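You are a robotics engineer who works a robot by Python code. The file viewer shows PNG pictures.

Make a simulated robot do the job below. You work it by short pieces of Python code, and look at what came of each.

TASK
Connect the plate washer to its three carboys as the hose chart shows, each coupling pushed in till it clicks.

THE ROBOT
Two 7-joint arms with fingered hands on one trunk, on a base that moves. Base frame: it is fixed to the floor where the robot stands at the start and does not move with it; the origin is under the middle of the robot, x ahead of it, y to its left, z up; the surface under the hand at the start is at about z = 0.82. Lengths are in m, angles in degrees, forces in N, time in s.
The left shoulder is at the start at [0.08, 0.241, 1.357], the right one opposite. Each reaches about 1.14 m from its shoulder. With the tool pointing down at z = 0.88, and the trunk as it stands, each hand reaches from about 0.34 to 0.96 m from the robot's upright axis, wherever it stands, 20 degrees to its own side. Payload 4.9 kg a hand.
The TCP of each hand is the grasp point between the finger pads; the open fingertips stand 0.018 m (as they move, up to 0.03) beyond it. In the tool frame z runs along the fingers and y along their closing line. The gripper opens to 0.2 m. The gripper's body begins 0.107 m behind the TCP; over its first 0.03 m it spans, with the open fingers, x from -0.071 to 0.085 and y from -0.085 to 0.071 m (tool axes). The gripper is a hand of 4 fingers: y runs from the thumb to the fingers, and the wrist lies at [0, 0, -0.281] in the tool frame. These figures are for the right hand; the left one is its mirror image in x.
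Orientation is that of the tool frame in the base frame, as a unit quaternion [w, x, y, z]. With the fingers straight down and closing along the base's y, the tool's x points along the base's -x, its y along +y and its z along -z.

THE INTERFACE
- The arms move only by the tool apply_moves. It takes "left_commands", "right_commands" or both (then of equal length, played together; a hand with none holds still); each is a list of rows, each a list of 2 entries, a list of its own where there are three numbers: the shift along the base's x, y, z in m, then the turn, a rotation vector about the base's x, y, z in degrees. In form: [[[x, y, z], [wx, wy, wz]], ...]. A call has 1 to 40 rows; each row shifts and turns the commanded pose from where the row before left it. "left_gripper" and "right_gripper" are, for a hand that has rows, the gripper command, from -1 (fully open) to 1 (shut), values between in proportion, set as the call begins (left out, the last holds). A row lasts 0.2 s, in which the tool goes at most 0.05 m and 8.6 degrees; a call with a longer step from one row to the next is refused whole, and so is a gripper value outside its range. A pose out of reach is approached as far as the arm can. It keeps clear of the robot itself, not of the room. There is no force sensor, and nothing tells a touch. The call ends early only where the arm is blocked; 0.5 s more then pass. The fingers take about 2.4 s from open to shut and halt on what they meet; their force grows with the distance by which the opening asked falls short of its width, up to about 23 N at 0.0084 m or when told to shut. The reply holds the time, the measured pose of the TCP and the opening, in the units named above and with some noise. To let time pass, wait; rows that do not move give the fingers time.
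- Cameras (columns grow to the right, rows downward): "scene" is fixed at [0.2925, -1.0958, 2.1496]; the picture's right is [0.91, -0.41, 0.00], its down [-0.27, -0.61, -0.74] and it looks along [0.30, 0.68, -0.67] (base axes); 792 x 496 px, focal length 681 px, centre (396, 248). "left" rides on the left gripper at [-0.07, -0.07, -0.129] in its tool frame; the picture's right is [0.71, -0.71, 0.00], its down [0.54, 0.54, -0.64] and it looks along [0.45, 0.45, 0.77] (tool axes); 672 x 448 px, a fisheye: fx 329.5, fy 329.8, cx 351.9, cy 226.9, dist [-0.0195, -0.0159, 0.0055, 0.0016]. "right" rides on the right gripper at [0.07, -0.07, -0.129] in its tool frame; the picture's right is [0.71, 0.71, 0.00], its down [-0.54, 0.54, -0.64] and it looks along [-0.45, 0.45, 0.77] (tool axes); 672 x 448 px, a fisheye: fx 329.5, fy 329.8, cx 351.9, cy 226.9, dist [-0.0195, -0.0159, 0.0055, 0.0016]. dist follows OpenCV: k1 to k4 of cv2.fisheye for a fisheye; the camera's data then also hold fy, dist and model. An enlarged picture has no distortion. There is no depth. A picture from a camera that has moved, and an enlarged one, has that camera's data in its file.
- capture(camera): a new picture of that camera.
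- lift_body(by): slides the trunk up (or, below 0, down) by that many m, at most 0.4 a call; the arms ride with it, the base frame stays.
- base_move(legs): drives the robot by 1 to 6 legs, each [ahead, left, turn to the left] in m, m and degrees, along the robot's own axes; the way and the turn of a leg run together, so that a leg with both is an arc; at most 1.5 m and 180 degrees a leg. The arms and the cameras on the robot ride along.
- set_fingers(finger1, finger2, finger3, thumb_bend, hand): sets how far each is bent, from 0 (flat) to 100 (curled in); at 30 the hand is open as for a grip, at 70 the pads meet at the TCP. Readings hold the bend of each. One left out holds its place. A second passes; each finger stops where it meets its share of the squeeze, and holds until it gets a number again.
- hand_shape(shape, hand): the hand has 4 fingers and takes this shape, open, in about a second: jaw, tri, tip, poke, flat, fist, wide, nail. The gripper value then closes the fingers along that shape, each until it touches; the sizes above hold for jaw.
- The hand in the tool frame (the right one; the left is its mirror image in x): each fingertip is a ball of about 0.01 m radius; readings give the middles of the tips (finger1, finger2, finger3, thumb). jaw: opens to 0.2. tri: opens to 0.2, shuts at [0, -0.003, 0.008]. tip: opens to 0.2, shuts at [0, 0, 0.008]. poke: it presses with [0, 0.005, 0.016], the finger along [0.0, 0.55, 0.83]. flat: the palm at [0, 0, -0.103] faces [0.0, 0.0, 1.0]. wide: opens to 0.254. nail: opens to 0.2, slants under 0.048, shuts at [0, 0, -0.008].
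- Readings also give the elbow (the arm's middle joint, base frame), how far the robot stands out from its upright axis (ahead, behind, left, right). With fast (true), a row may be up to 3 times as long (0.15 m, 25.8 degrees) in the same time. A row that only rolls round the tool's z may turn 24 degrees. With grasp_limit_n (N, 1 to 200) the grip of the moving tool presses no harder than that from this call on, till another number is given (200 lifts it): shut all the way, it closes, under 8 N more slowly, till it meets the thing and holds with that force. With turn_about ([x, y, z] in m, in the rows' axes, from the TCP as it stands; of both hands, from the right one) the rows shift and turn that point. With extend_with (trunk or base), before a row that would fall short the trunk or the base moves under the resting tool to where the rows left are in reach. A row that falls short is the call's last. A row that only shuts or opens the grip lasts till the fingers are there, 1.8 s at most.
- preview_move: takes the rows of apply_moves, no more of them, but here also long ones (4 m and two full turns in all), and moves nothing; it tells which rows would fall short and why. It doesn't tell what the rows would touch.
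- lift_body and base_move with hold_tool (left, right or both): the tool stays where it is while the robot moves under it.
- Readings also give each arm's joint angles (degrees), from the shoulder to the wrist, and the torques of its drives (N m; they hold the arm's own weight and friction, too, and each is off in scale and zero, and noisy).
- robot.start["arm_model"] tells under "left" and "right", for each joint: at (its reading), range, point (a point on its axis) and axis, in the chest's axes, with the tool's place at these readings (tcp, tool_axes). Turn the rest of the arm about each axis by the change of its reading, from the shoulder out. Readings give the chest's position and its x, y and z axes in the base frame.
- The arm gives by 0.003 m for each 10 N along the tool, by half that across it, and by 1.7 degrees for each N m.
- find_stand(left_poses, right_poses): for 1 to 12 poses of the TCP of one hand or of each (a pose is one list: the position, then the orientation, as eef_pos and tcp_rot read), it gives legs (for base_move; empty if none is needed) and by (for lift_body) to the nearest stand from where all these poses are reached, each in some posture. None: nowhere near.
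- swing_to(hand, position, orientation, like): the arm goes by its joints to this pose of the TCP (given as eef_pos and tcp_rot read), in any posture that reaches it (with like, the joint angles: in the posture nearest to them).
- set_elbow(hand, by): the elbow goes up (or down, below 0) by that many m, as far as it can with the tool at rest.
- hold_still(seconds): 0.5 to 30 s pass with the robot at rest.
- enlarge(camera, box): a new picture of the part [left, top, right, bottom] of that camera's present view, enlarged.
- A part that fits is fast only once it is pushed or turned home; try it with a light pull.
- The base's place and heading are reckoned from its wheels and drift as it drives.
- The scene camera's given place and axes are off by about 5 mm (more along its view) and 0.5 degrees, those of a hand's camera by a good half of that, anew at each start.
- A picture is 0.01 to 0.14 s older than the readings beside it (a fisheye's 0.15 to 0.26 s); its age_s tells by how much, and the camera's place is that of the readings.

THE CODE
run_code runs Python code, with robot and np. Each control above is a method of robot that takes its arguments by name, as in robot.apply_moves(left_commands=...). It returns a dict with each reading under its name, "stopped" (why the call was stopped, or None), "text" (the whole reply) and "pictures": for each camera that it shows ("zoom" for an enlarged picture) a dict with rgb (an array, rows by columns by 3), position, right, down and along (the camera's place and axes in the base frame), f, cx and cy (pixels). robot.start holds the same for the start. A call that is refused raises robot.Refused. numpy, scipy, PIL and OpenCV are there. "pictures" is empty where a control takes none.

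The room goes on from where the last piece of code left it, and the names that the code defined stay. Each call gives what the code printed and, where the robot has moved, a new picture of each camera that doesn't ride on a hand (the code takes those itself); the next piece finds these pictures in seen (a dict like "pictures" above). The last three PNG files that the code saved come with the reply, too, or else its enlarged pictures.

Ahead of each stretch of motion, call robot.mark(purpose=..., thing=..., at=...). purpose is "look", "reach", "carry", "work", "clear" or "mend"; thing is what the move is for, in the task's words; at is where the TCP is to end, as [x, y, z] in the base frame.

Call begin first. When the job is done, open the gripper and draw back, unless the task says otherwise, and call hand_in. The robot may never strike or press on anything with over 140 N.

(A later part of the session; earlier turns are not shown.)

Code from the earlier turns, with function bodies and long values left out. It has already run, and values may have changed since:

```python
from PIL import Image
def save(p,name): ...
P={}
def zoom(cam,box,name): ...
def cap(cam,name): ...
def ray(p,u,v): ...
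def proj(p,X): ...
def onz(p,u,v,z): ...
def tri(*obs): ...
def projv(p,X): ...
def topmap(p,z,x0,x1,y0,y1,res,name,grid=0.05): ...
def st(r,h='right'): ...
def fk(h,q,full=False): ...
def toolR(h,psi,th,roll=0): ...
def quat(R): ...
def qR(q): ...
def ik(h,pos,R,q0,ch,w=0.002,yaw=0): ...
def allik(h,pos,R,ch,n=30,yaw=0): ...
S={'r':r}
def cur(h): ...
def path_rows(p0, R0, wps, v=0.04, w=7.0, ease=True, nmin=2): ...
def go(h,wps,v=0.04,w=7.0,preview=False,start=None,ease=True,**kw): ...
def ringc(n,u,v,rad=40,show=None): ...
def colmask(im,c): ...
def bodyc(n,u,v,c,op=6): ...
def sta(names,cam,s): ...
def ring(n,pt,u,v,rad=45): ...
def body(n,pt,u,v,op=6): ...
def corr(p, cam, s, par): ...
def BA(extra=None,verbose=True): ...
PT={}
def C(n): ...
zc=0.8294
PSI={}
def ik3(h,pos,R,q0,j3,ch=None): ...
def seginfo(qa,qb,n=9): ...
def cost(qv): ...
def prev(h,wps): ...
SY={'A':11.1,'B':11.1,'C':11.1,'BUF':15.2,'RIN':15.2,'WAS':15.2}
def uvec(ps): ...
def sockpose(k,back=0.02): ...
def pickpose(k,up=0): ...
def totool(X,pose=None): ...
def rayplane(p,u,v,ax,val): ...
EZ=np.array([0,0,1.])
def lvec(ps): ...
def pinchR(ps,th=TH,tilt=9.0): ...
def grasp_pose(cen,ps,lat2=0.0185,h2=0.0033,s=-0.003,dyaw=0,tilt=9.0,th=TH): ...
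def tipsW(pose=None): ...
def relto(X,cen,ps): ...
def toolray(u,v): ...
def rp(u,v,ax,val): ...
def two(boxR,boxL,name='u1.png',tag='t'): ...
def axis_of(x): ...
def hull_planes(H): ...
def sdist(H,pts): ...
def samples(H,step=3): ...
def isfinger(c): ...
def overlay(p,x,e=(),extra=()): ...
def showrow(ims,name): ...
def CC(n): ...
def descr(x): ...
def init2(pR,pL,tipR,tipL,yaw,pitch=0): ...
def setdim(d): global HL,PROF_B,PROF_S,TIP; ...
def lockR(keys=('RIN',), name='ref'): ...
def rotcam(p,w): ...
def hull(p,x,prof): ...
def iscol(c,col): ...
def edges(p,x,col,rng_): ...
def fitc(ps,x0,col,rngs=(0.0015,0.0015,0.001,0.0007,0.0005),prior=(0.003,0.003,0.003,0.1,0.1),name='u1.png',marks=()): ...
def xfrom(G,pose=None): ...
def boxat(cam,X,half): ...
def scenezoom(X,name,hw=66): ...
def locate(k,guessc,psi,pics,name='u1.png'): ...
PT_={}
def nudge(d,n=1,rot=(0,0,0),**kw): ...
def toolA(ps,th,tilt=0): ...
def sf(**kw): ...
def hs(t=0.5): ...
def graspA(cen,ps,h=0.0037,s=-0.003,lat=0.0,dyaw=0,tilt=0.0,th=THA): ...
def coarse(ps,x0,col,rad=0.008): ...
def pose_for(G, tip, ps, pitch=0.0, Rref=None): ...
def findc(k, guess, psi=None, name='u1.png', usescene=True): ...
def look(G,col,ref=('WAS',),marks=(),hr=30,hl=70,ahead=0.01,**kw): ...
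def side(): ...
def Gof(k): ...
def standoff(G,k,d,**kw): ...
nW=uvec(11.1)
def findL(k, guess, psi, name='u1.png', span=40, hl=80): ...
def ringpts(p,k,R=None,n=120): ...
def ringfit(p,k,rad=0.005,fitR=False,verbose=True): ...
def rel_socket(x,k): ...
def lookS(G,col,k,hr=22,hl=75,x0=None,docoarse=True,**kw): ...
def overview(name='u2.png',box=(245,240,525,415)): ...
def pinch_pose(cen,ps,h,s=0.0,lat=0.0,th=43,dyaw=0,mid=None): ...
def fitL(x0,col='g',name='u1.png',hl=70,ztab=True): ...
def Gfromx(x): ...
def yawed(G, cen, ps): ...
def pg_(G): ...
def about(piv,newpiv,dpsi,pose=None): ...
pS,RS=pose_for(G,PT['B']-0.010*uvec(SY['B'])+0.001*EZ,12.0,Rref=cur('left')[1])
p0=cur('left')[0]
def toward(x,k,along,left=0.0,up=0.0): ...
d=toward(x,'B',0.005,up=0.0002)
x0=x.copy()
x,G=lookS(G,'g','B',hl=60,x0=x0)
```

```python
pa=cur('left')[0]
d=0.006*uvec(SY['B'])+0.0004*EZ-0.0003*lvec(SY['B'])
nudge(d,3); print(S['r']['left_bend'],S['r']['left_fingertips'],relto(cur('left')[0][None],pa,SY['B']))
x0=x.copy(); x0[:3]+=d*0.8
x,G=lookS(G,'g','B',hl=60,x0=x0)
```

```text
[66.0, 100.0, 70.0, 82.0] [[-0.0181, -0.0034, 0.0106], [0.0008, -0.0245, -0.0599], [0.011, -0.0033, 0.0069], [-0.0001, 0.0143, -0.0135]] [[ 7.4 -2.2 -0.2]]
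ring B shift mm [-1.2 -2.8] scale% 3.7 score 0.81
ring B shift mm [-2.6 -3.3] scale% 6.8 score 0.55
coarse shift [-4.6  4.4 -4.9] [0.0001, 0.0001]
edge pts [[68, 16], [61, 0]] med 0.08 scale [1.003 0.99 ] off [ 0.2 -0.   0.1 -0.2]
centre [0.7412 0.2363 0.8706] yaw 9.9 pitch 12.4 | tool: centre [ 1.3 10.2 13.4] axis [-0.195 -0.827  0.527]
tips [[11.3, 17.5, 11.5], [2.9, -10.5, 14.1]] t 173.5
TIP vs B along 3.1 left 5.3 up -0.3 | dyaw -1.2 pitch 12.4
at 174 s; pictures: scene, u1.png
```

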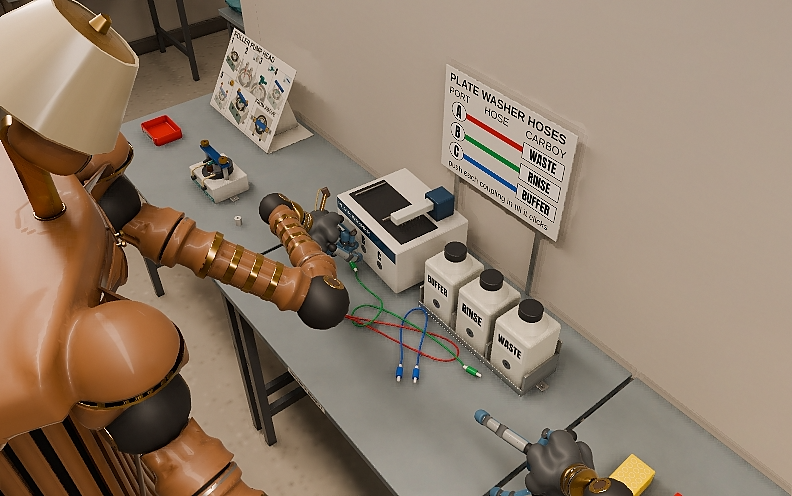

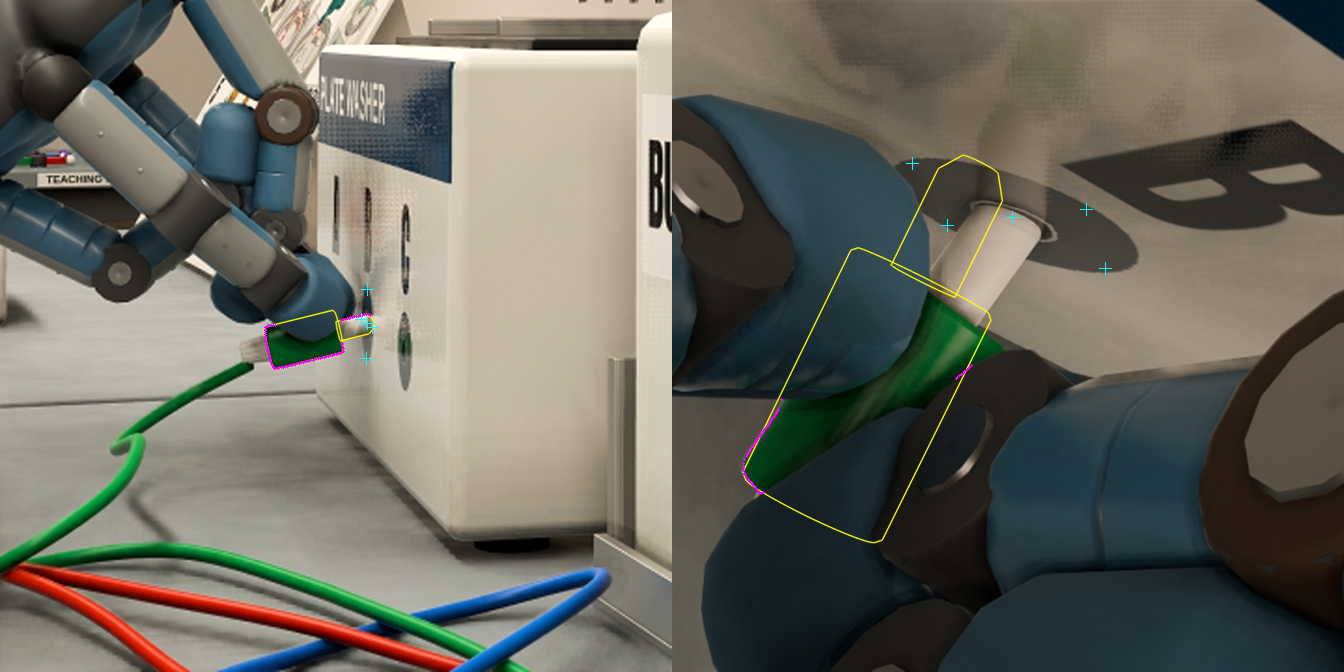

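```python
def xsock(k,depth,dyaw,pitch):
    xx=np.r_[0,0,0,np.radians(SY[k]+dyaw),np.radians(pitch)]; xx[:3]=PT[k]+depth*uvec(SY[k])-TIP*axis_of(xx); return xx
x,G=lookS(G,'g','B',hl=70,hr=14,x0=xsock('B',0.003,-3,13),docoarse=False)
print(relto(tipsW(),x[:3],np.degrees(x[3])))
a=robot.enlarge(camera='right',box=boxat('right',x[:3],14))['pictures']['zoom']; im=Image.fromarray(a['rgb'][::-1,::-1]).crop((200,220,470,440)).resize((1080,880),Image.LANCZOS); im.save('u2.png')
p=scenezoom(x[:3],'tS'); Image.fromarray(P['tS']['rgb']).save('u3.png')
```

```text
ring B shift mm [-1.3 -3. ] scale% 3.0 score 0.77
ring B shift mm [-1.9 -3.1] scale% 6.2 score 0.69
edge pts [[0, 7], [0, 0]] med 0.11 scale [1. 1.] off [-0.  0.  0.  0.]
centre [0.7429 0.232  0.8711] yaw 7.8 pitch 15.6 | tool: centre [ 5.6  8.5 14.3] axis [-0.158 -0.861  0.484]
tips [[9.6, 22.4, 11.0], [2.2, -5.8, 13.6]] t 173.5
TIP vs B along 3.5 left -0.1 up 1.7 | dyaw -3.3 pitch 15.6
[[  9.6  22.4  11. ]
 [-28.1   9.7  75.7]
 [  2.2  -5.8  13.6]
 [-22.5   9.5  15.4]]
at 174 s; pictures: u1.png, u2.png, u3.png
```

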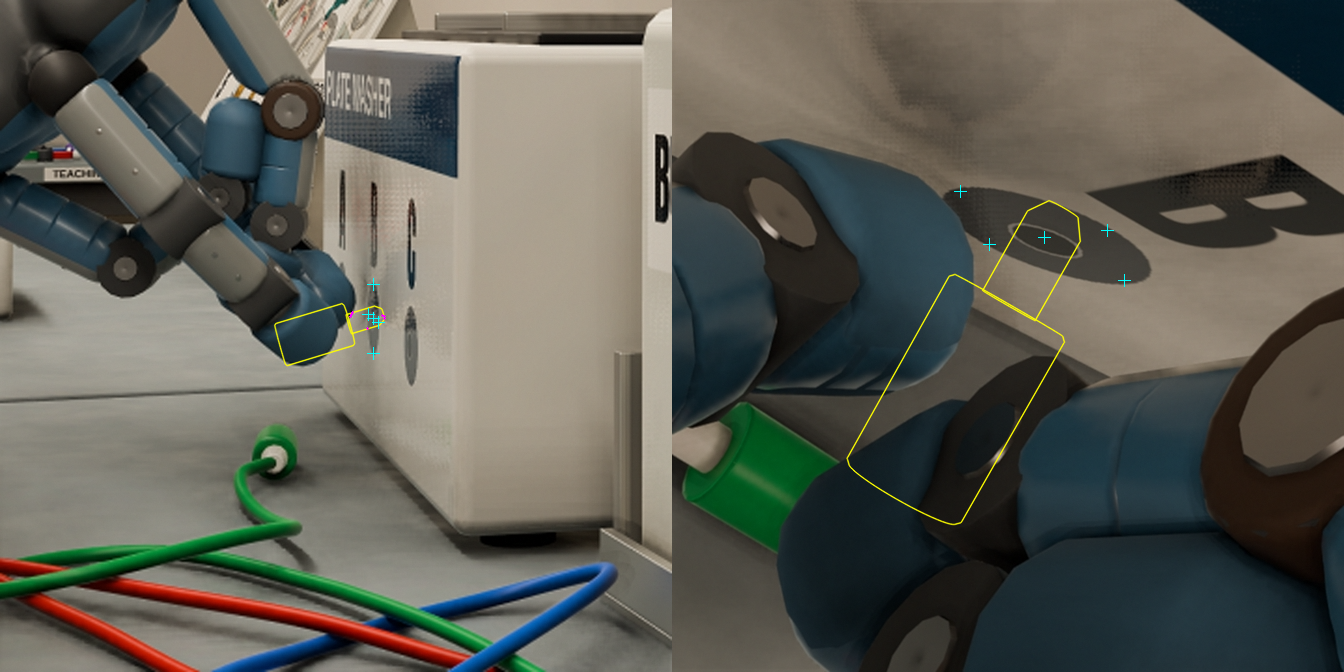

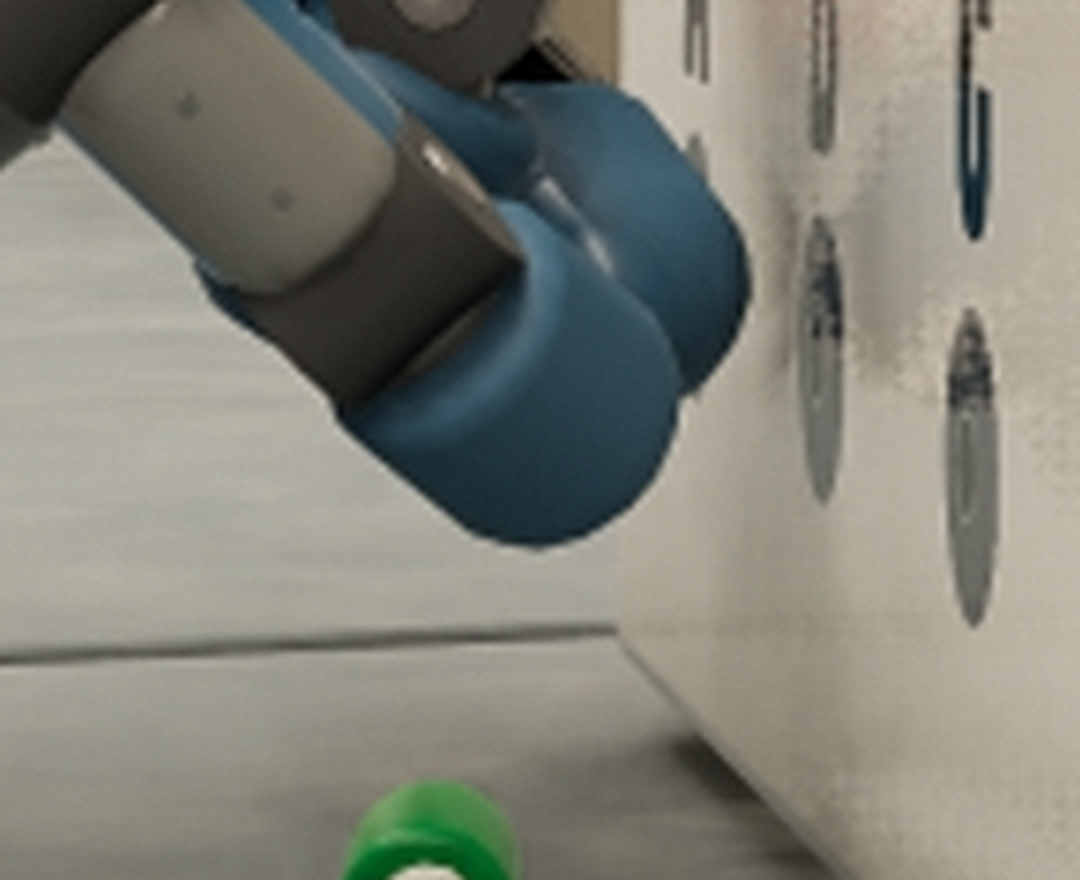

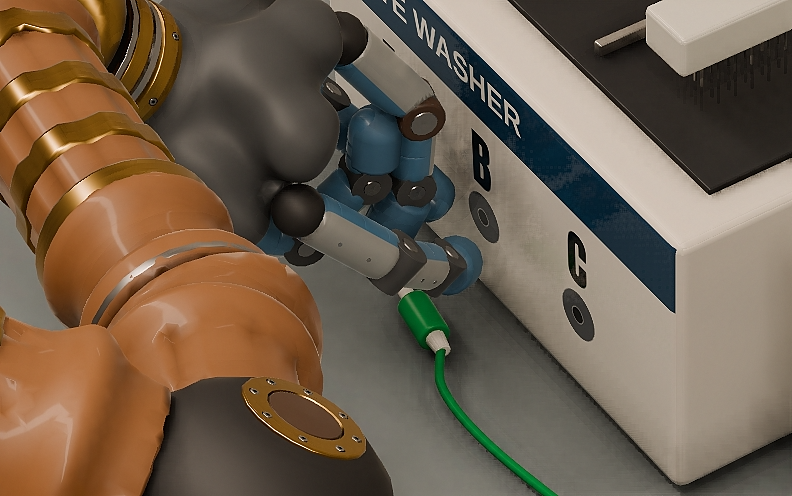

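```python
r=robot.capture(camera='left'); print(r['text'][:900]); print(r.keys())
S['w']=lockR(('WAS',))
x=findc('g1',(0.725,0.215),psi=100); print(0.7947-nW@PT_['g1'])
print(robot.start['text'][:3000])
```

```text
taken
dict_keys(['stopped', 'text', 'taken', 'pictures'])
WAS [  343.7   356.3 10701. ] [350.3 363.2]
edge pts [[70, 0], [60, 5]] med 0.03 scale [0.994 0.985] off [ 0.3 -0.1  0.3 -0.1]
g1 [0.7289 0.2276 0.8292] [92.9612  0.2029]
0.03557051530211097
clock: 0.0
left_eef_pos: [0.4448, 0.5931, 1.1253]
left_tcp_rot: [-0.001, 0.0, 1.0, 0.0]
left_opening: 0.1999
left_shape: jaw
left_bend: [30.0, 30.0, 30.0, 30.0]
left_fingertips: [[-0.1103, -0.0002, 0.0078], [-0.0007, 0.1101, 0.0079], [0.1094, 0.0006, 0.0079], [-0.0003, -0.1095, 0.0082]]
left_joint angles: [-12.0, 95.6, 86.7, 119.4, -96.2, -90.2, -17.6]
left_joint torques: [-1.7, 28.42, -13.72, -3.24, 0.25, -0.32, -0.77]
left_elbow: [0.5254, 0.1858, 1.4023]
right_eef_pos: [0.7301, -0.3273, 1.2204]
right_tcp_rot: [-0.001, 0.0, 1.0, 0.001]
right_opening: 0.2002
right_shape: jaw
right_bend: [30.0, 30.0, 30.0, 30.0]
right_fingertips: [[0.1088, 0.0001, 0.0088], [-0.0002, 0.1087, 0.0077], [-0.1093, 0.001, 0.0078], [-0.0005, -0.1098, 0.0084]]
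right_joint angles: [46.9, 84.2, -64.4, 90.6, 83.7, -115.4, -49.1]
right_joint torques: [1.02, 33.16, 15.27, 3.03, -0.38, -0.06, -0.03]
right_elbow: [0.4124, -0.541, 1.3306]
trunk travel left (down, up): [-0.375, 0.465]
robot x, y, heading: [-0.0014, 0.0033, 0.2]
stands out: [0.85, 0.3, 0.715, 0.633]
chest position: [0.0059, -0.0008, 1.3571]
chest axes: [[1.0, 0.0, -0.005], [0.0, 1.0, 0.0005], [0.005, -0.0005, 1.0]]
at 174 s; pictures: u1.png
```

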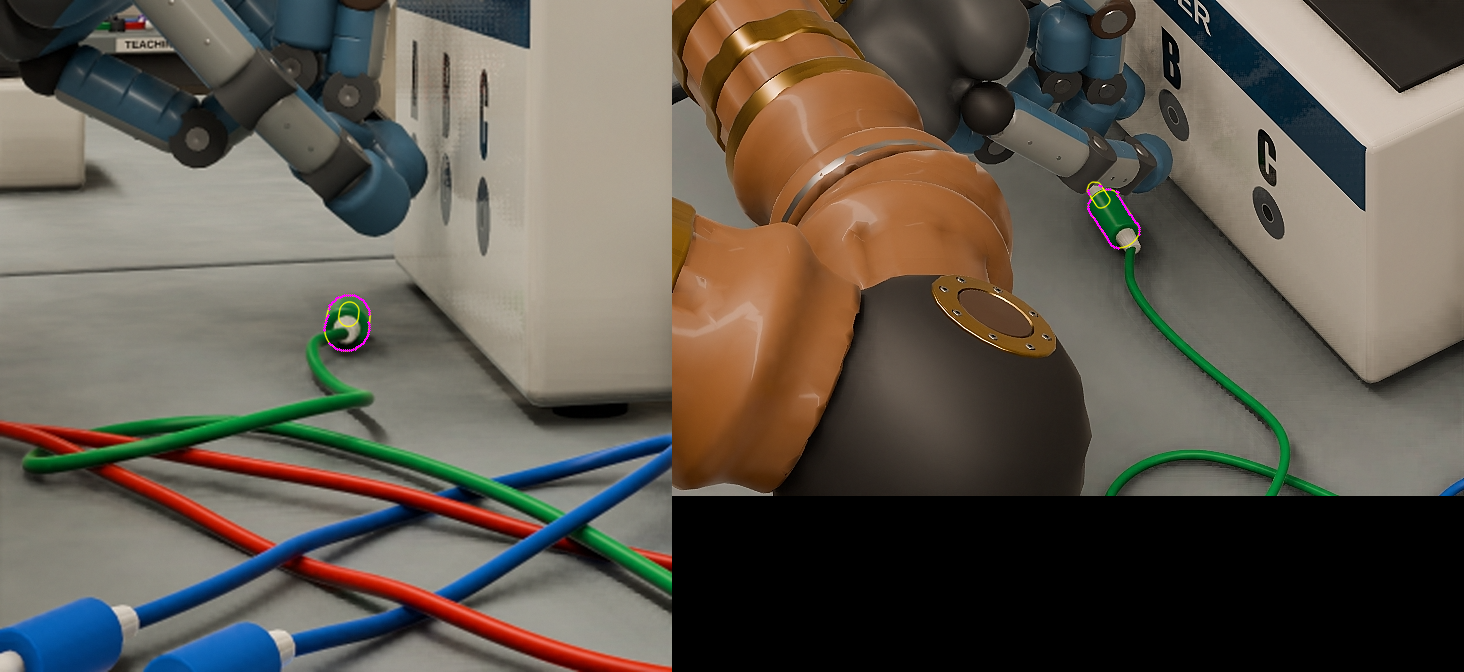

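```python
r=robot.hold_still(seconds=0.5); S['r']=r; print(r['clock'],r['left_bend'],r['left_fingertips'],r['left_opening'])
print(r['text'])
print(robot.start.keys())
import json
print(json.dumps(robot.start['arm_model']['left'])[:1500])
```

```text
174.9 [68.0, 100.0, 68.0, 82.0] [[-0.0157, 0.0001, 0.0083], [0.0008, -0.0245, -0.0599], [0.0149, 0.0002, 0.0091], [-0.0002, 0.0139, -0.0155]] 0.0154
clock: 174.9
left_eef_pos: [0.7397, 0.2396, 0.8851]
left_tcp_rot: [0.267, -0.644, 0.662, -0.276]
left_opening: 0.0154
left_shape: fingers
left_bend: [68.0, 100.0, 68.0, 82.0]
left_fingertips: [[-0.0157, 0.0001, 0.0083], [0.0008, -0.0245, -0.0599], [0.0149, 0.0002, 0.0091], [-0.0002, 0.0139, -0.0155]]
left_joint angles: [-35.8, 64.5, 115.0, 121.2, -10.0, -89.5, 82.6]
left_joint torques: [-1.33, 24.52, -11.8, 5.89, 1.87, -0.45, -0.79]
left_elbow: [0.5237, -0.1593, 1.1508]
right_eef_pos: [0.8083, -0.5278, 0.9859]
right_tcp_rot: [0.185, -0.312, 0.839, 0.406]
right_opening: 0.1399
right_shape: fingers
right_bend: [30.0, 30.0, 100.0, 32.0]
right_fingertips: [[0.1088, 0.0001, 0.0088], [-0.0002, 0.1087, 0.0077], [0.026, -0.0001, -0.0562], [-0.0005, -0.1098, 0.0084]]
right_joint angles: [64.0, 53.0, -68.0, 80.8, 101.1, -89.4, -120.5]
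right_joint torques: [0.71, 29.32, 12.04, 8.96, 1.44, 0.31, 0.15]
right_elbow: [0.3791, -0.7549, 1.1037]
trunk travel left (down, up): [-0.375, 0.465]
robot x, y, heading: [0.1036, -0.2034, 0.2]
stands out: [0.799, 0.3, 0.536, 0.645]
chest position: [0.1066, -0.2054, 1.3588]
chest axes: [[1.0, 0.002, -0.0044], [-0.002, 1.0, 0.0016], [0.0044, -0.0016, 1.0]]
dict_keys(['stopped', 'text', 'clock', 'left_eef_pos', 'left_tcp_rot', 'left_opening', 'left_shape', 'left_bend', 'left_fingertips', 'left_joint angles', 'left_joint torques', 'left_elbow', 'right_eef_pos', 'right_tcp_rot', 'right_opening', 'right_shape', 'right_bend', 'right_fingertips', 'right_joint angles', 'right_joint torques', 'right_elbow', 'trunk travel left (down, up)', 'robot x, y, heading', 'stands out', 'chest position', 'chest axes', 'pictures', 'arm_model'])
{"at": [-12.0, 95.57, 86.7, 119.41, -96.25, -90.21, -17.63], "range": [[-107.0, 107.0], [-66.0, 124.0], [-147.0, 147.0], [2.0, 147.0], [-164.0, 164.0], [-115.0, 115.0], [-172.0, 172.0]], "point": [[0.0726, 0.2417, 0.1107], [0.0732, 0.2416, 0.0004], [0.2037, 0.2138, 0.0141], [0.5167, 0.1896, 0.0484], [0.516, 0.3279, 0.0533], [0.4312, 0.5955, 0.0534], [0.4318, 0.5955, -0.0166]], "axis": [[-0.005, 0.0005, 1.0], [-0.2079, -0.9781, -0.0006], [-0.973, 0.2069, -0.102], [-0.1118, -0.0358, 0.9931], [0.302, -0.9533, -0.0003], [0.9533, 0.302, 0.0085], [-0.0091, 0.0005, 1.0]], "slides": [false, false, false, false, false, false, false], "tcp": [0.4338, 0.5953, -0.2273], "tool_axes": [[-1.0, 0.0009, -0.0091], [0.0009, 1.0, -0.0005], [0.0091, -0.0005, -1.0]]}
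at 175 s; pictures: scene
```

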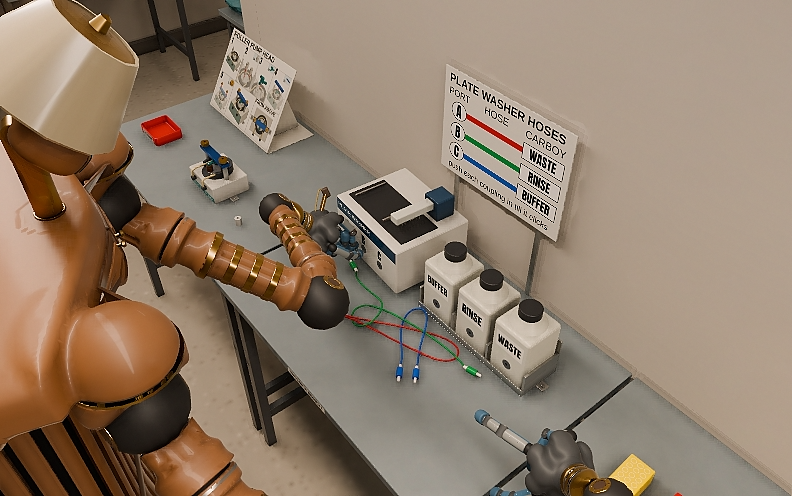

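```python
c=PT_['g1'].copy(); c[2]=zc; psg=PSI['g1']
pn,Rn=graspA(c,psg,h=0.0035,s=0,dyaw=-60,th=42)
robot.mark(purpose='mend',thing='green hose coupling',at=pn.tolist())
sf(finger1=62.3,finger3=62.3,thumb_bend=88)
p0,R0=cur('left')
r=go('left',[(p0-0.015*nW-0.008*EZ,R0),(pn+0.022*EZ,Rn),(pn+0.0005*EZ,Rn)],v=0.015,w=7)
print(relto(tipsW(),c,psg))
S['w']=lockR(('WAS',))
two(boxat('right',c+0.01*EZ,24),boxat('left',c,80),'u1.png')
```

```text
176.2 [62.0, 100.0, 62.0, 85.0] [[-0.0309, 0.0003, 0.0084], [-0.0003, -0.0238, -0.0608], [0.0299, 0.0003, 0.0079], [-0.0005, 0.0194, -0.0217]]
[[ 27.   16.2   4.4]
 [-13.9  25.8  71.8]
 [-25.9 -13.8   4.7]
 [-16.1  30.   13. ]]
WAS [  344.1   356.8 10690. ] [351.2 363.1]
at 179 s; pictures: scene, u1.png
```

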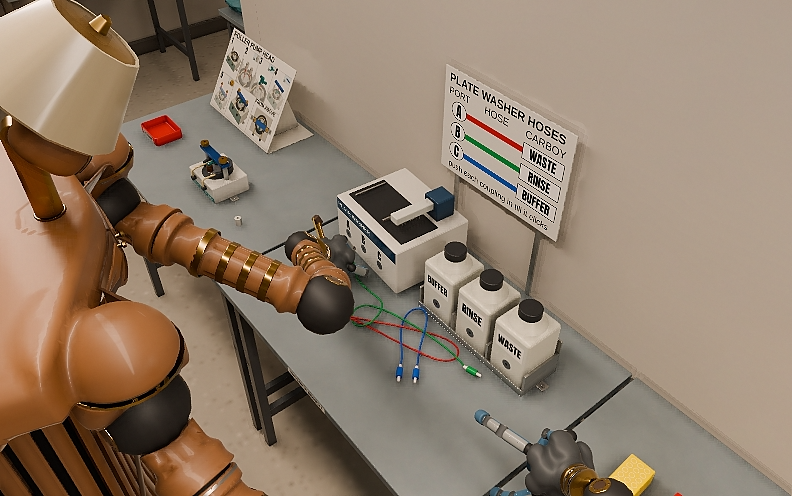

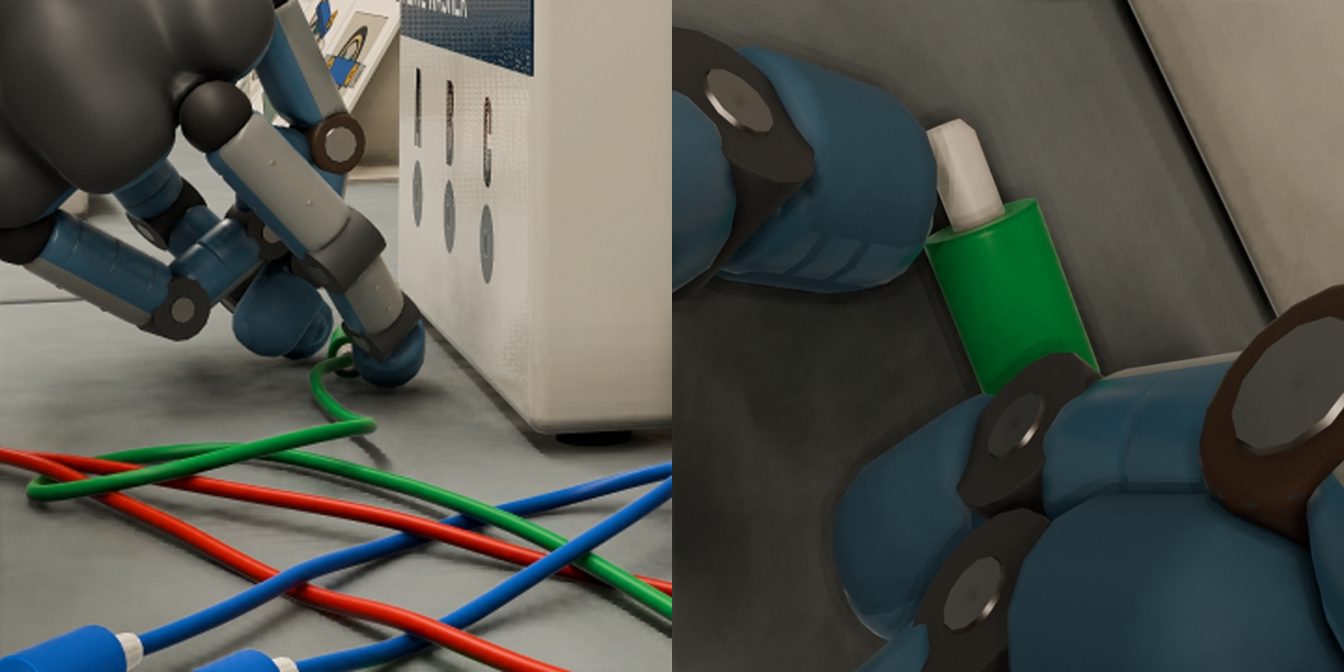

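```python
sf(finger1=64.3,finger3=64.3)
c1=np.array([0.664,0.252,zc])
p1,R1=graspA(c1,112,h=0.0035,s=0,dyaw=-60,th=42)
robot.mark(purpose='mend',thing='green hose coupling',at=p1.tolist())
r=go('left',[(p1,R1)],v=0.012,w=5)
print(S['r']['left_fingertips']); print(relto(tipsW(),c1,112)[[0,2]])
sf(finger1=62.3,finger3=62.3)
S['w']=lockR(('WAS',))
x=findL('g1',c1[:2],112,span=20)
print(relto(tipsW(),PT_['g1'],PSI['g1']))
two(boxat('right',c1+0.01*EZ,24),boxat('left',c1,80),'u2.png')
```

```text
179.7 [64.0, 100.0, 64.0, 84.0] [[-0.0247, 0.0004, 0.0082], [-0.0003, -0.0238, -0.0608], [0.0252, -0.0001, 0.0077], [-0.0004, 0.0193, -0.0205]]
[[-0.0247, 0.0004, 0.0082], [-0.0003, -0.0238, -0.0608], [0.0252, -0.0001, 0.0077], [0.0005, 0.0189, -0.0208]]
[[ 21.5  12.    2.9]
 [-21.7 -13.    3.5]]
183.1 [62.0, 100.0, 62.0, 84.0] [[-0.03, -0.0002, 0.0081], [-0.0002, -0.0233, -0.0627], [0.0291, -0.0012, 0.009], [0.0003, 0.0192, -0.0202]]
WAS [  344.3   356.7 10679. ] [351.2 363.5]
edge pts [[160, 110]] med 0.04 scale [0.99] off [-0.  0.]
g1 [0.6678 0.25   0.8294] 105.54898772570228
[[ 27.1  20.    3.3]
 [-15.1  26.7  71.2]
 [-19.7 -16.2   3.1]
 [-17.1  28.9  11.2]]
at 183 s; pictures: scene, u1.png, u2.png
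```

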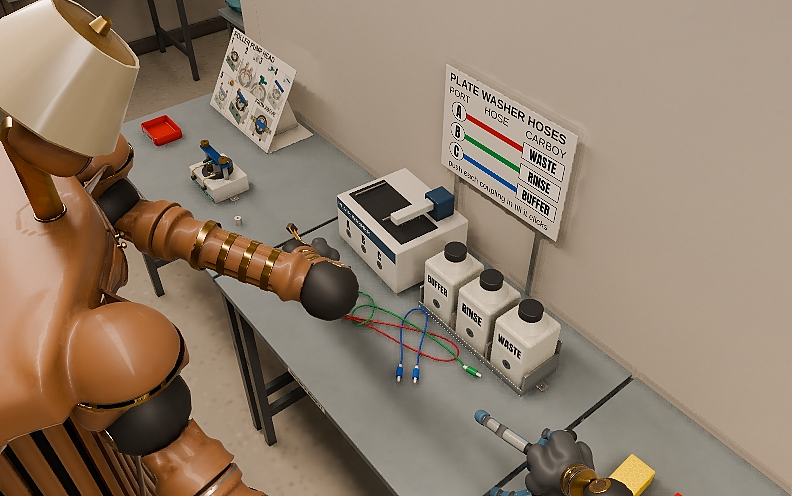

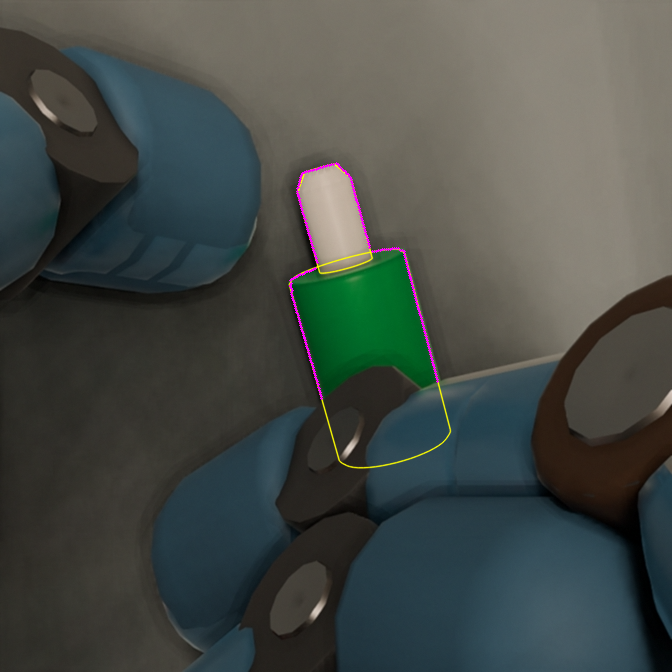

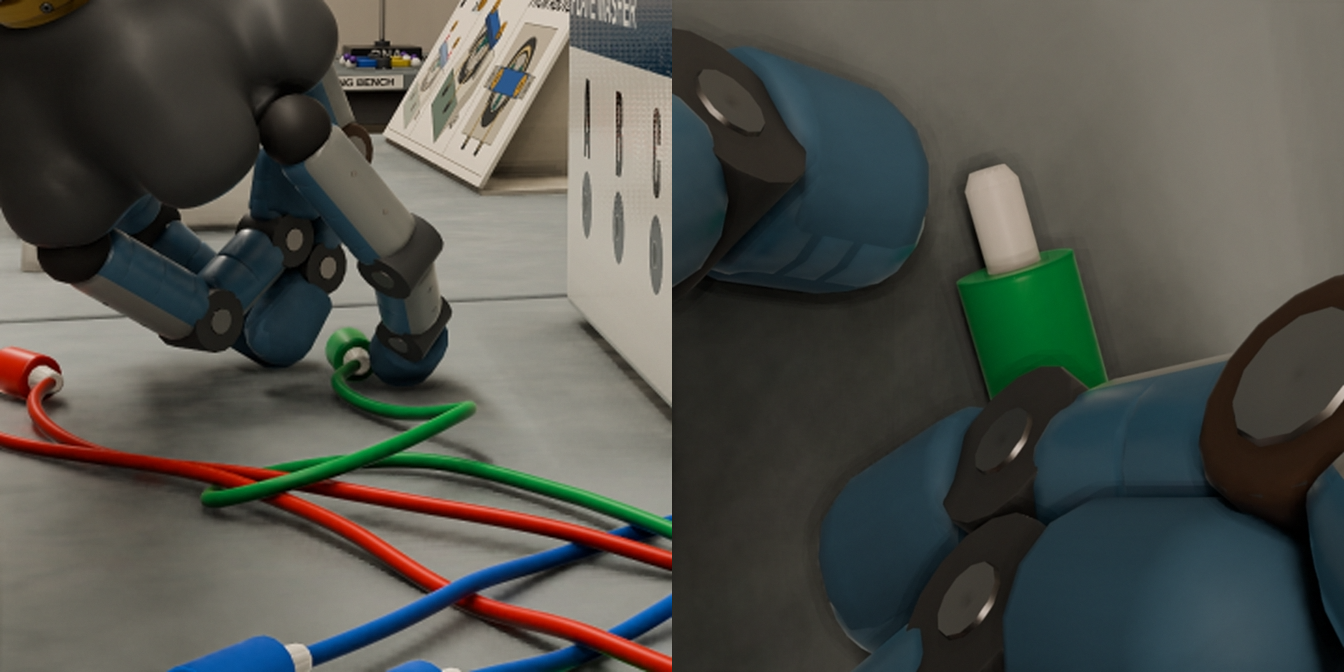

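```python
c=PT_['g1'].copy(); psg=PSI['g1']
pg,Rg=graspA(c,psg,h=0.0035,s=-0.018,th=38)
pm,Rm=graspA(c,psg,h=0.008,s=-0.006,dyaw=-27,th=39)
robot.mark(purpose='reach',thing='green hose coupling',at=pg.tolist())
r=go('left',[(pm,Rm),(pg,Rg)],v=0.012,w=7)
sf(finger1=66.8,finger3=66.8)
S['w']=lockR(('WAS',))
x=findL('g1',c[:2],psg,span=20)
print(relto(tipsW(),PT_['g1'],PSI['g1']))
two(boxat('right',c+0.01*EZ,24),boxat('left',c-0.01*uvec(psg),80),'u2.png')
```

```text
187.1 [68.0, 100.0, 66.0, 86.0] [[-0.0174, 0.0006, 0.0069], [-0.0002, -0.024, -0.0612], [0.0204, -0.0002, 0.0076], [-0.0005, 0.019, -0.0214]]
WAS [  344.    356.5 10733. ] [350.7 363.3]
edge pts [[217, 90]] med 0.05 scale [0.986] off [-0. -0.]
g1 [0.6702 0.2479 0.8294] 106.0787725009734
[[-15.9  19.3   3.4]
 [-38.5   2.5  72.3]
 [-14.9 -18.5   3.5]
 [-47.9   2.6  14.4]]
at 187 s; pictures: scene, u1.png, u2.png
```

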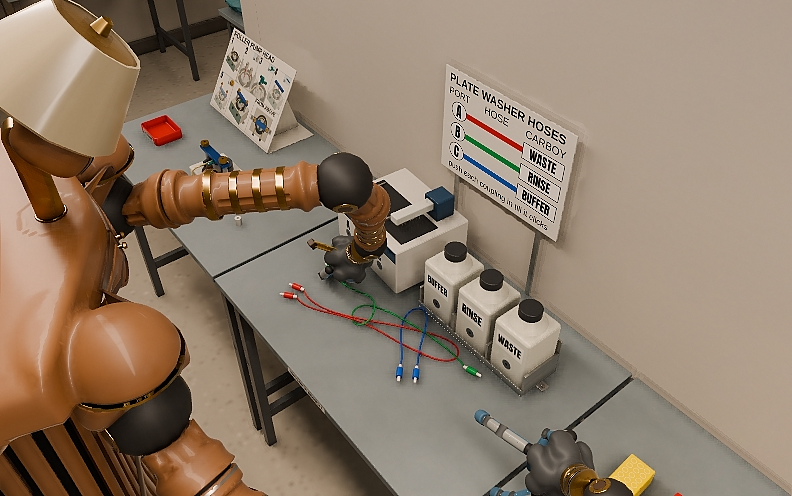

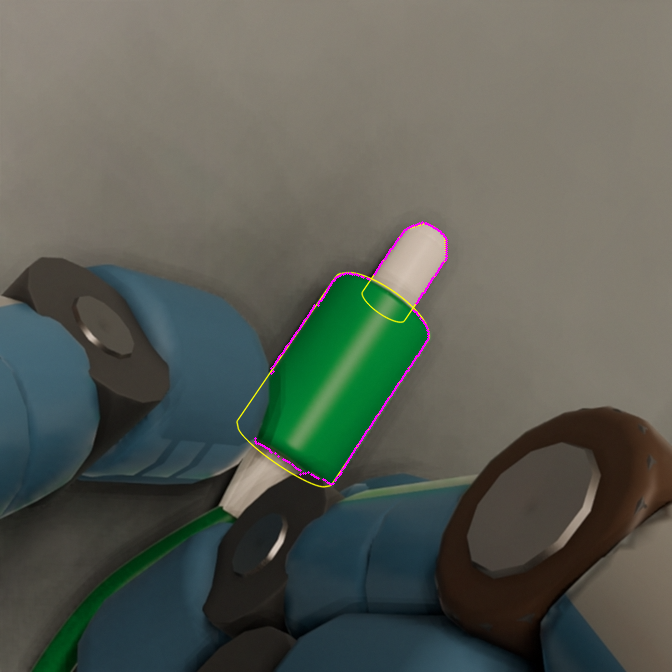

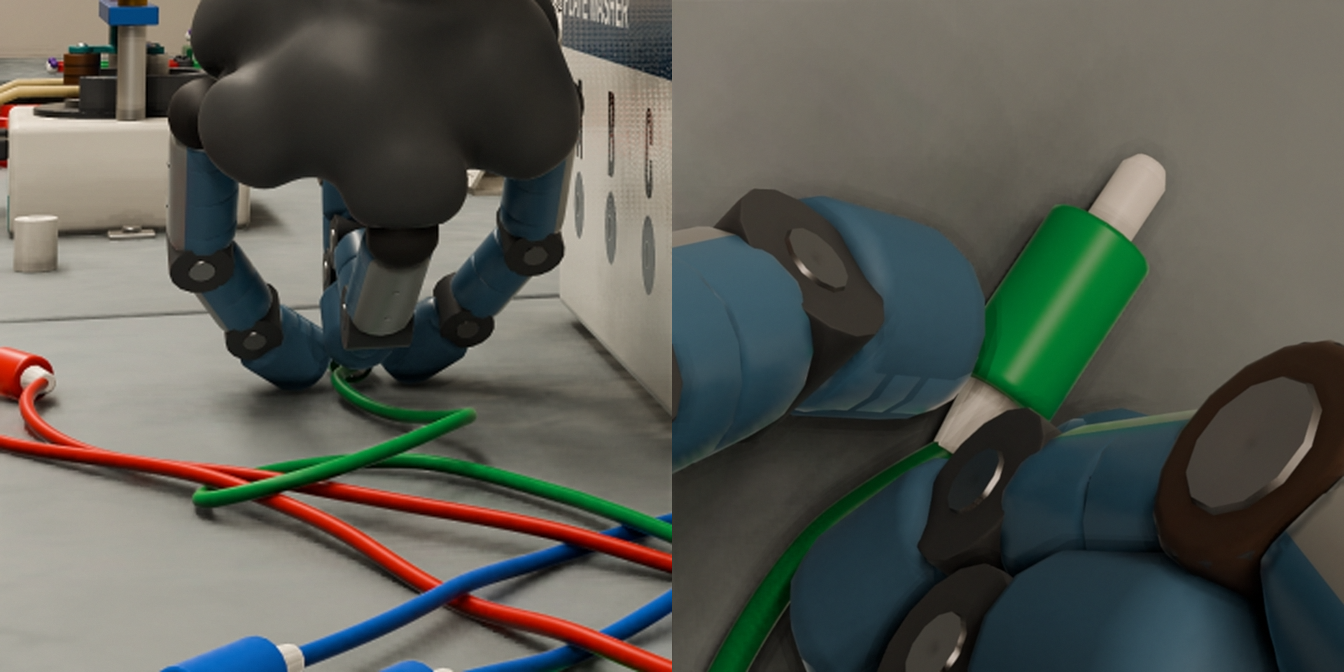

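```python
c=PT_['g1'].copy(); psg=PSI['g1']
nudge(-0.0045*uvec(psg)-0.0005*EZ+0.001*lvec(psg),2,grasp_limit_n=6)
print(relto(tipsW(),c,psg)[[0,2]])
sf(finger1=70,finger3=70)
S['w']=lockR(('WAS',))
x=findL('g1',c[:2],psg,span=20)
print(relto(tipsW(),PT_['g1'],PSI['g1']))
two(boxat('right',c+0.01*EZ,24),boxat('left',c-0.01*uvec(psg),70),'u2.png')
```

```text
[[-18.8  23.8   2.6]
 [-19.8 -15.6   2.4]]
188.9 [67.0, 100.0, 68.0, 84.0] [[-0.0166, 0.0005, 0.0077], [0.0, -0.0228, -0.0631], [0.0159, -0.0004, 0.0079], [-0.0005, 0.019, -0.0214]]
WAS [  343.8   356.4 10722. ] [350.4 362.8]
edge pts [[224, 91]] med 0.02 scale [0.992] off [-0. -0.]
g1 [0.6694 0.2461 0.8294] 105.88288802128972
[[-18.7  18.9   3.2]
 [-44.2   2.5  73.3]
 [-17.9 -13.6   3.7]
 [-51.3   2.9  14.7]]
at 189 s; pictures: scene, u1.png, u2.png
```

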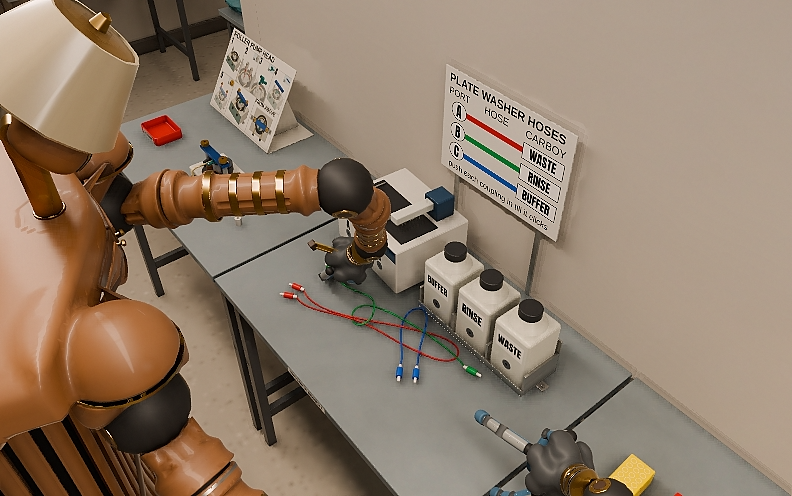

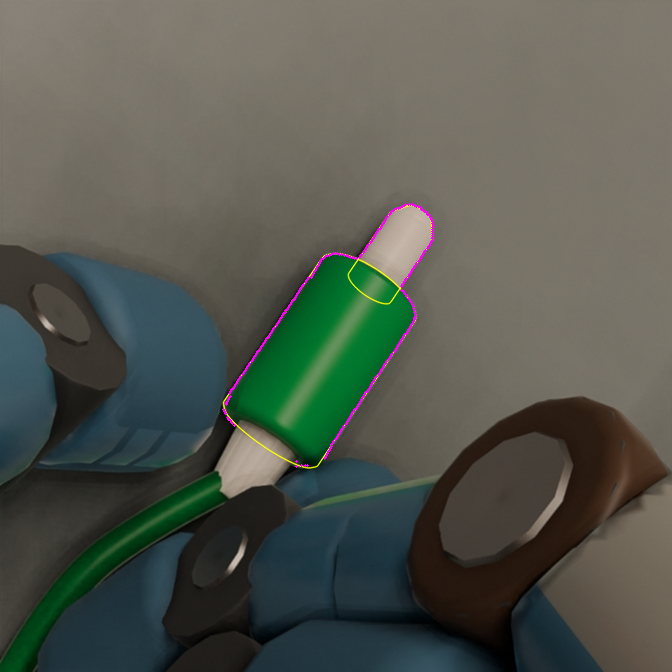

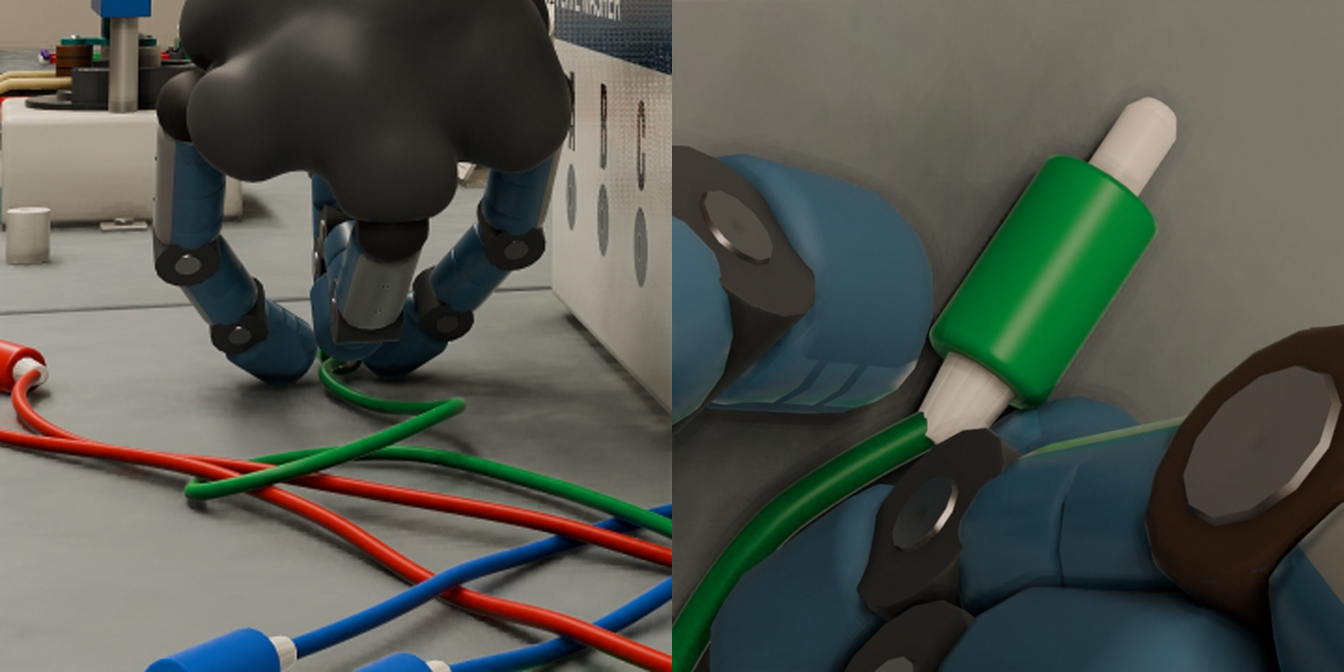

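```python
r=robot.hold_still(seconds=0.6); S['r']=r; print(r['clock'],r['left_bend'],r['left_fingertips'])
if r['left_fingertips'][2][0]-r['left_fingertips'][0][0]>0.030:
    nudge(0.0012*EZ,1); print(S['r']['clock'],S['r']['left_fingertips'],relto(tipsW(),PT_['g1'],PSI['g1'])[[0,2]])
    sf(finger1=70,finger3=70)
x=findL('g1',PT_['g1'][:2],psg,span=20,hl=60)
print(relto(tipsW(),PT_['g1'],PSI['g1']))
```

```text
189.6 [68.0, 100.0, 68.0, 86.0] [[-0.0154, -0.0005, 0.0082], [0.0, -0.0228, -0.0631], [0.0145, 0.0004, 0.0076], [-0.0001, 0.0198, -0.0222]]
edge pts [[273, 125]] med 0.02 scale [0.989] off [-0. -0.]
g1 [0.6684 0.246  0.8294] 105.20924337882147
[[-18.1  16.5   3.4]
 [-44.4   1.   73.3]
 [-18.8 -13.4   3.4]
 [-52.6   0.8  14.8]]
at 190 s; pictures: scene, u1.png
```

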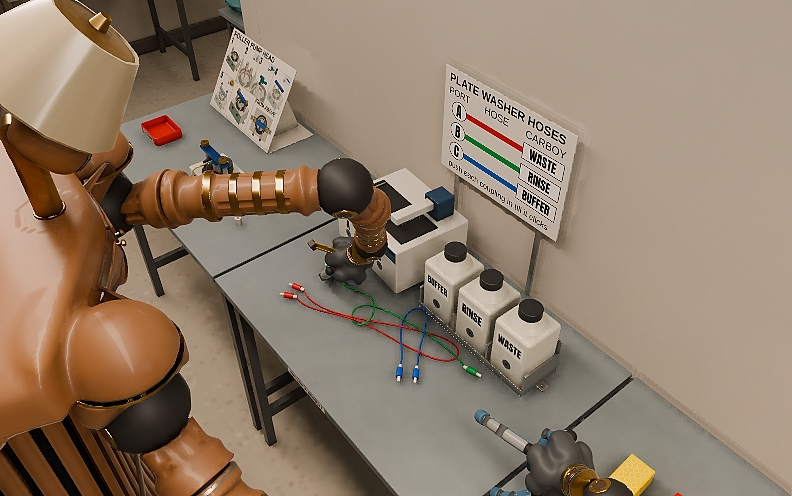

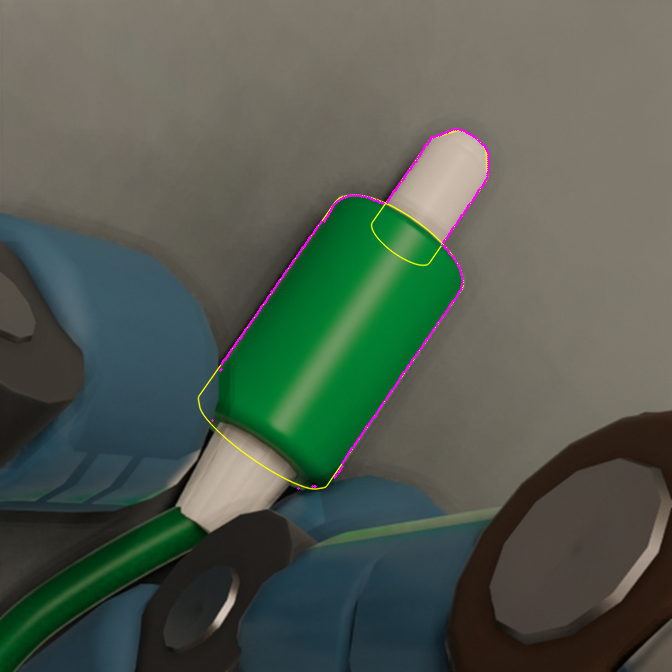

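```python
for i in range(3):
    r=robot.hold_still(seconds=1.0); S['r']=r; T=np.array(r['left_fingertips']); print(r['clock'],r['left_bend'],T[[0,2]].tolist(),round(np.linalg.norm(T[0]-T[2])*1000,1))
x=findL('g1',PT_['g1'][:2],psg,span=20,hl=60)
print(relto(tipsW(),PT_['g1'],PSI['g1']))
```

```text
190.6 [68.0, 100.0, 68.0, 86.0] [[-0.0154, -0.0005, 0.0082], [0.0145, 0.0004, 0.0076]] 29.9
191.6 [68.0, 100.0, 68.0, 84.0] [[-0.0154, -0.0005, 0.0082], [0.0145, 0.0004, 0.0076]] 29.9
192.6 [68.0, 100.0, 68.0, 85.0] [[-0.0154, -0.0005, 0.0082], [0.0145, 0.0004, 0.0076]] 29.9
edge pts [[271, 125]] med 0.01 scale [0.989] off [-0. -0.]
g1 [0.6684 0.246  0.8294] 105.20475072805186
[[-18.   16.5   3.4]
 [-43.9   1.   73.4]
 [-18.7 -13.4   3.4]
 [-53.1   0.7  15.2]]
at 193 s; pictures: scene, u1.png
```

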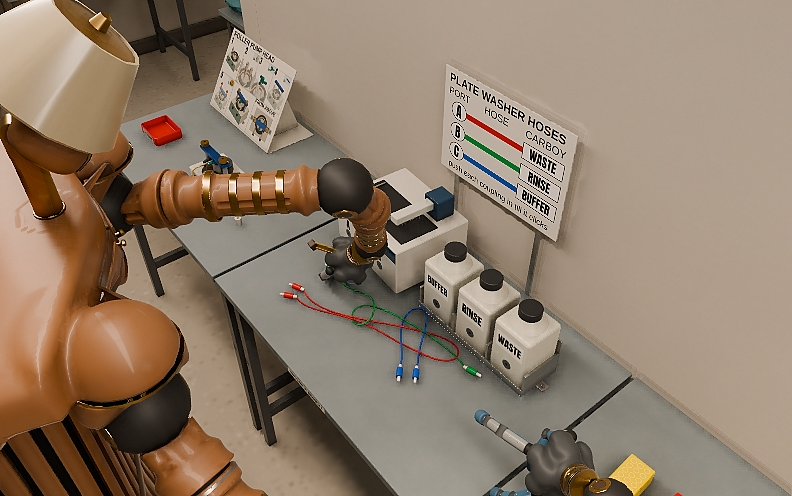

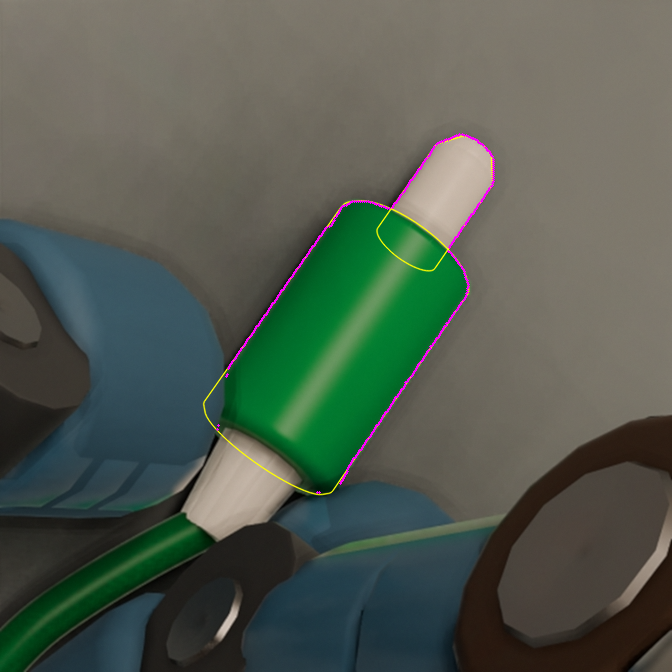

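```python
G=Gof('g1')
robot.mark(purpose='carry',thing='green hose coupling',at=(cur('left')[0]+0.008*EZ).tolist())
nudge(0.008*EZ,3); T=np.array(S['r']['left_fingertips']); print(S['r']['clock'],S['r']['left_bend'],T[[0,2]].tolist(),round(np.linalg.norm(T[0]-T[2])*1000,1))
S['w']=lockR(('WAS',))
x0=xfrom(G); two(boxat('right',x0[:3],24),boxat('left',x0[:3]-0.01*axis_of(x0),70),'u2.png')
x=fitL(x0,ztab=False); print(relto(tipsW(),x[:3],np.degrees(x[3])))
```

```text
193.7 [69.0, 100.0, 69.0, 86.0] [[-0.0115, 0.0002, 0.0076], [0.0121, -0.0003, 0.0084]] 23.6
WAS [  343.8   355.9 10723. ] [351.  362.8]
edge pts [[220, 69]] med 0.03 scale [0.979] off [-0. -0.]
edge pts [[207, 103]] med 0.02 scale [0.994] off [ 0. -0.]
edge pts [[207, 103]] med 0.03 scale [0.998] off [ 0. -0.]
[0.6702 0.2485 0.8247] [106.4626   2.0939]
[[-21.5  15.8  16.8]
 [-46.6   4.9  86.8]
 [-20.8  -7.8  16.6]
 [-55.9   4.7  28.6]]
at 194 s; pictures: scene, u2.png, u1.png
```

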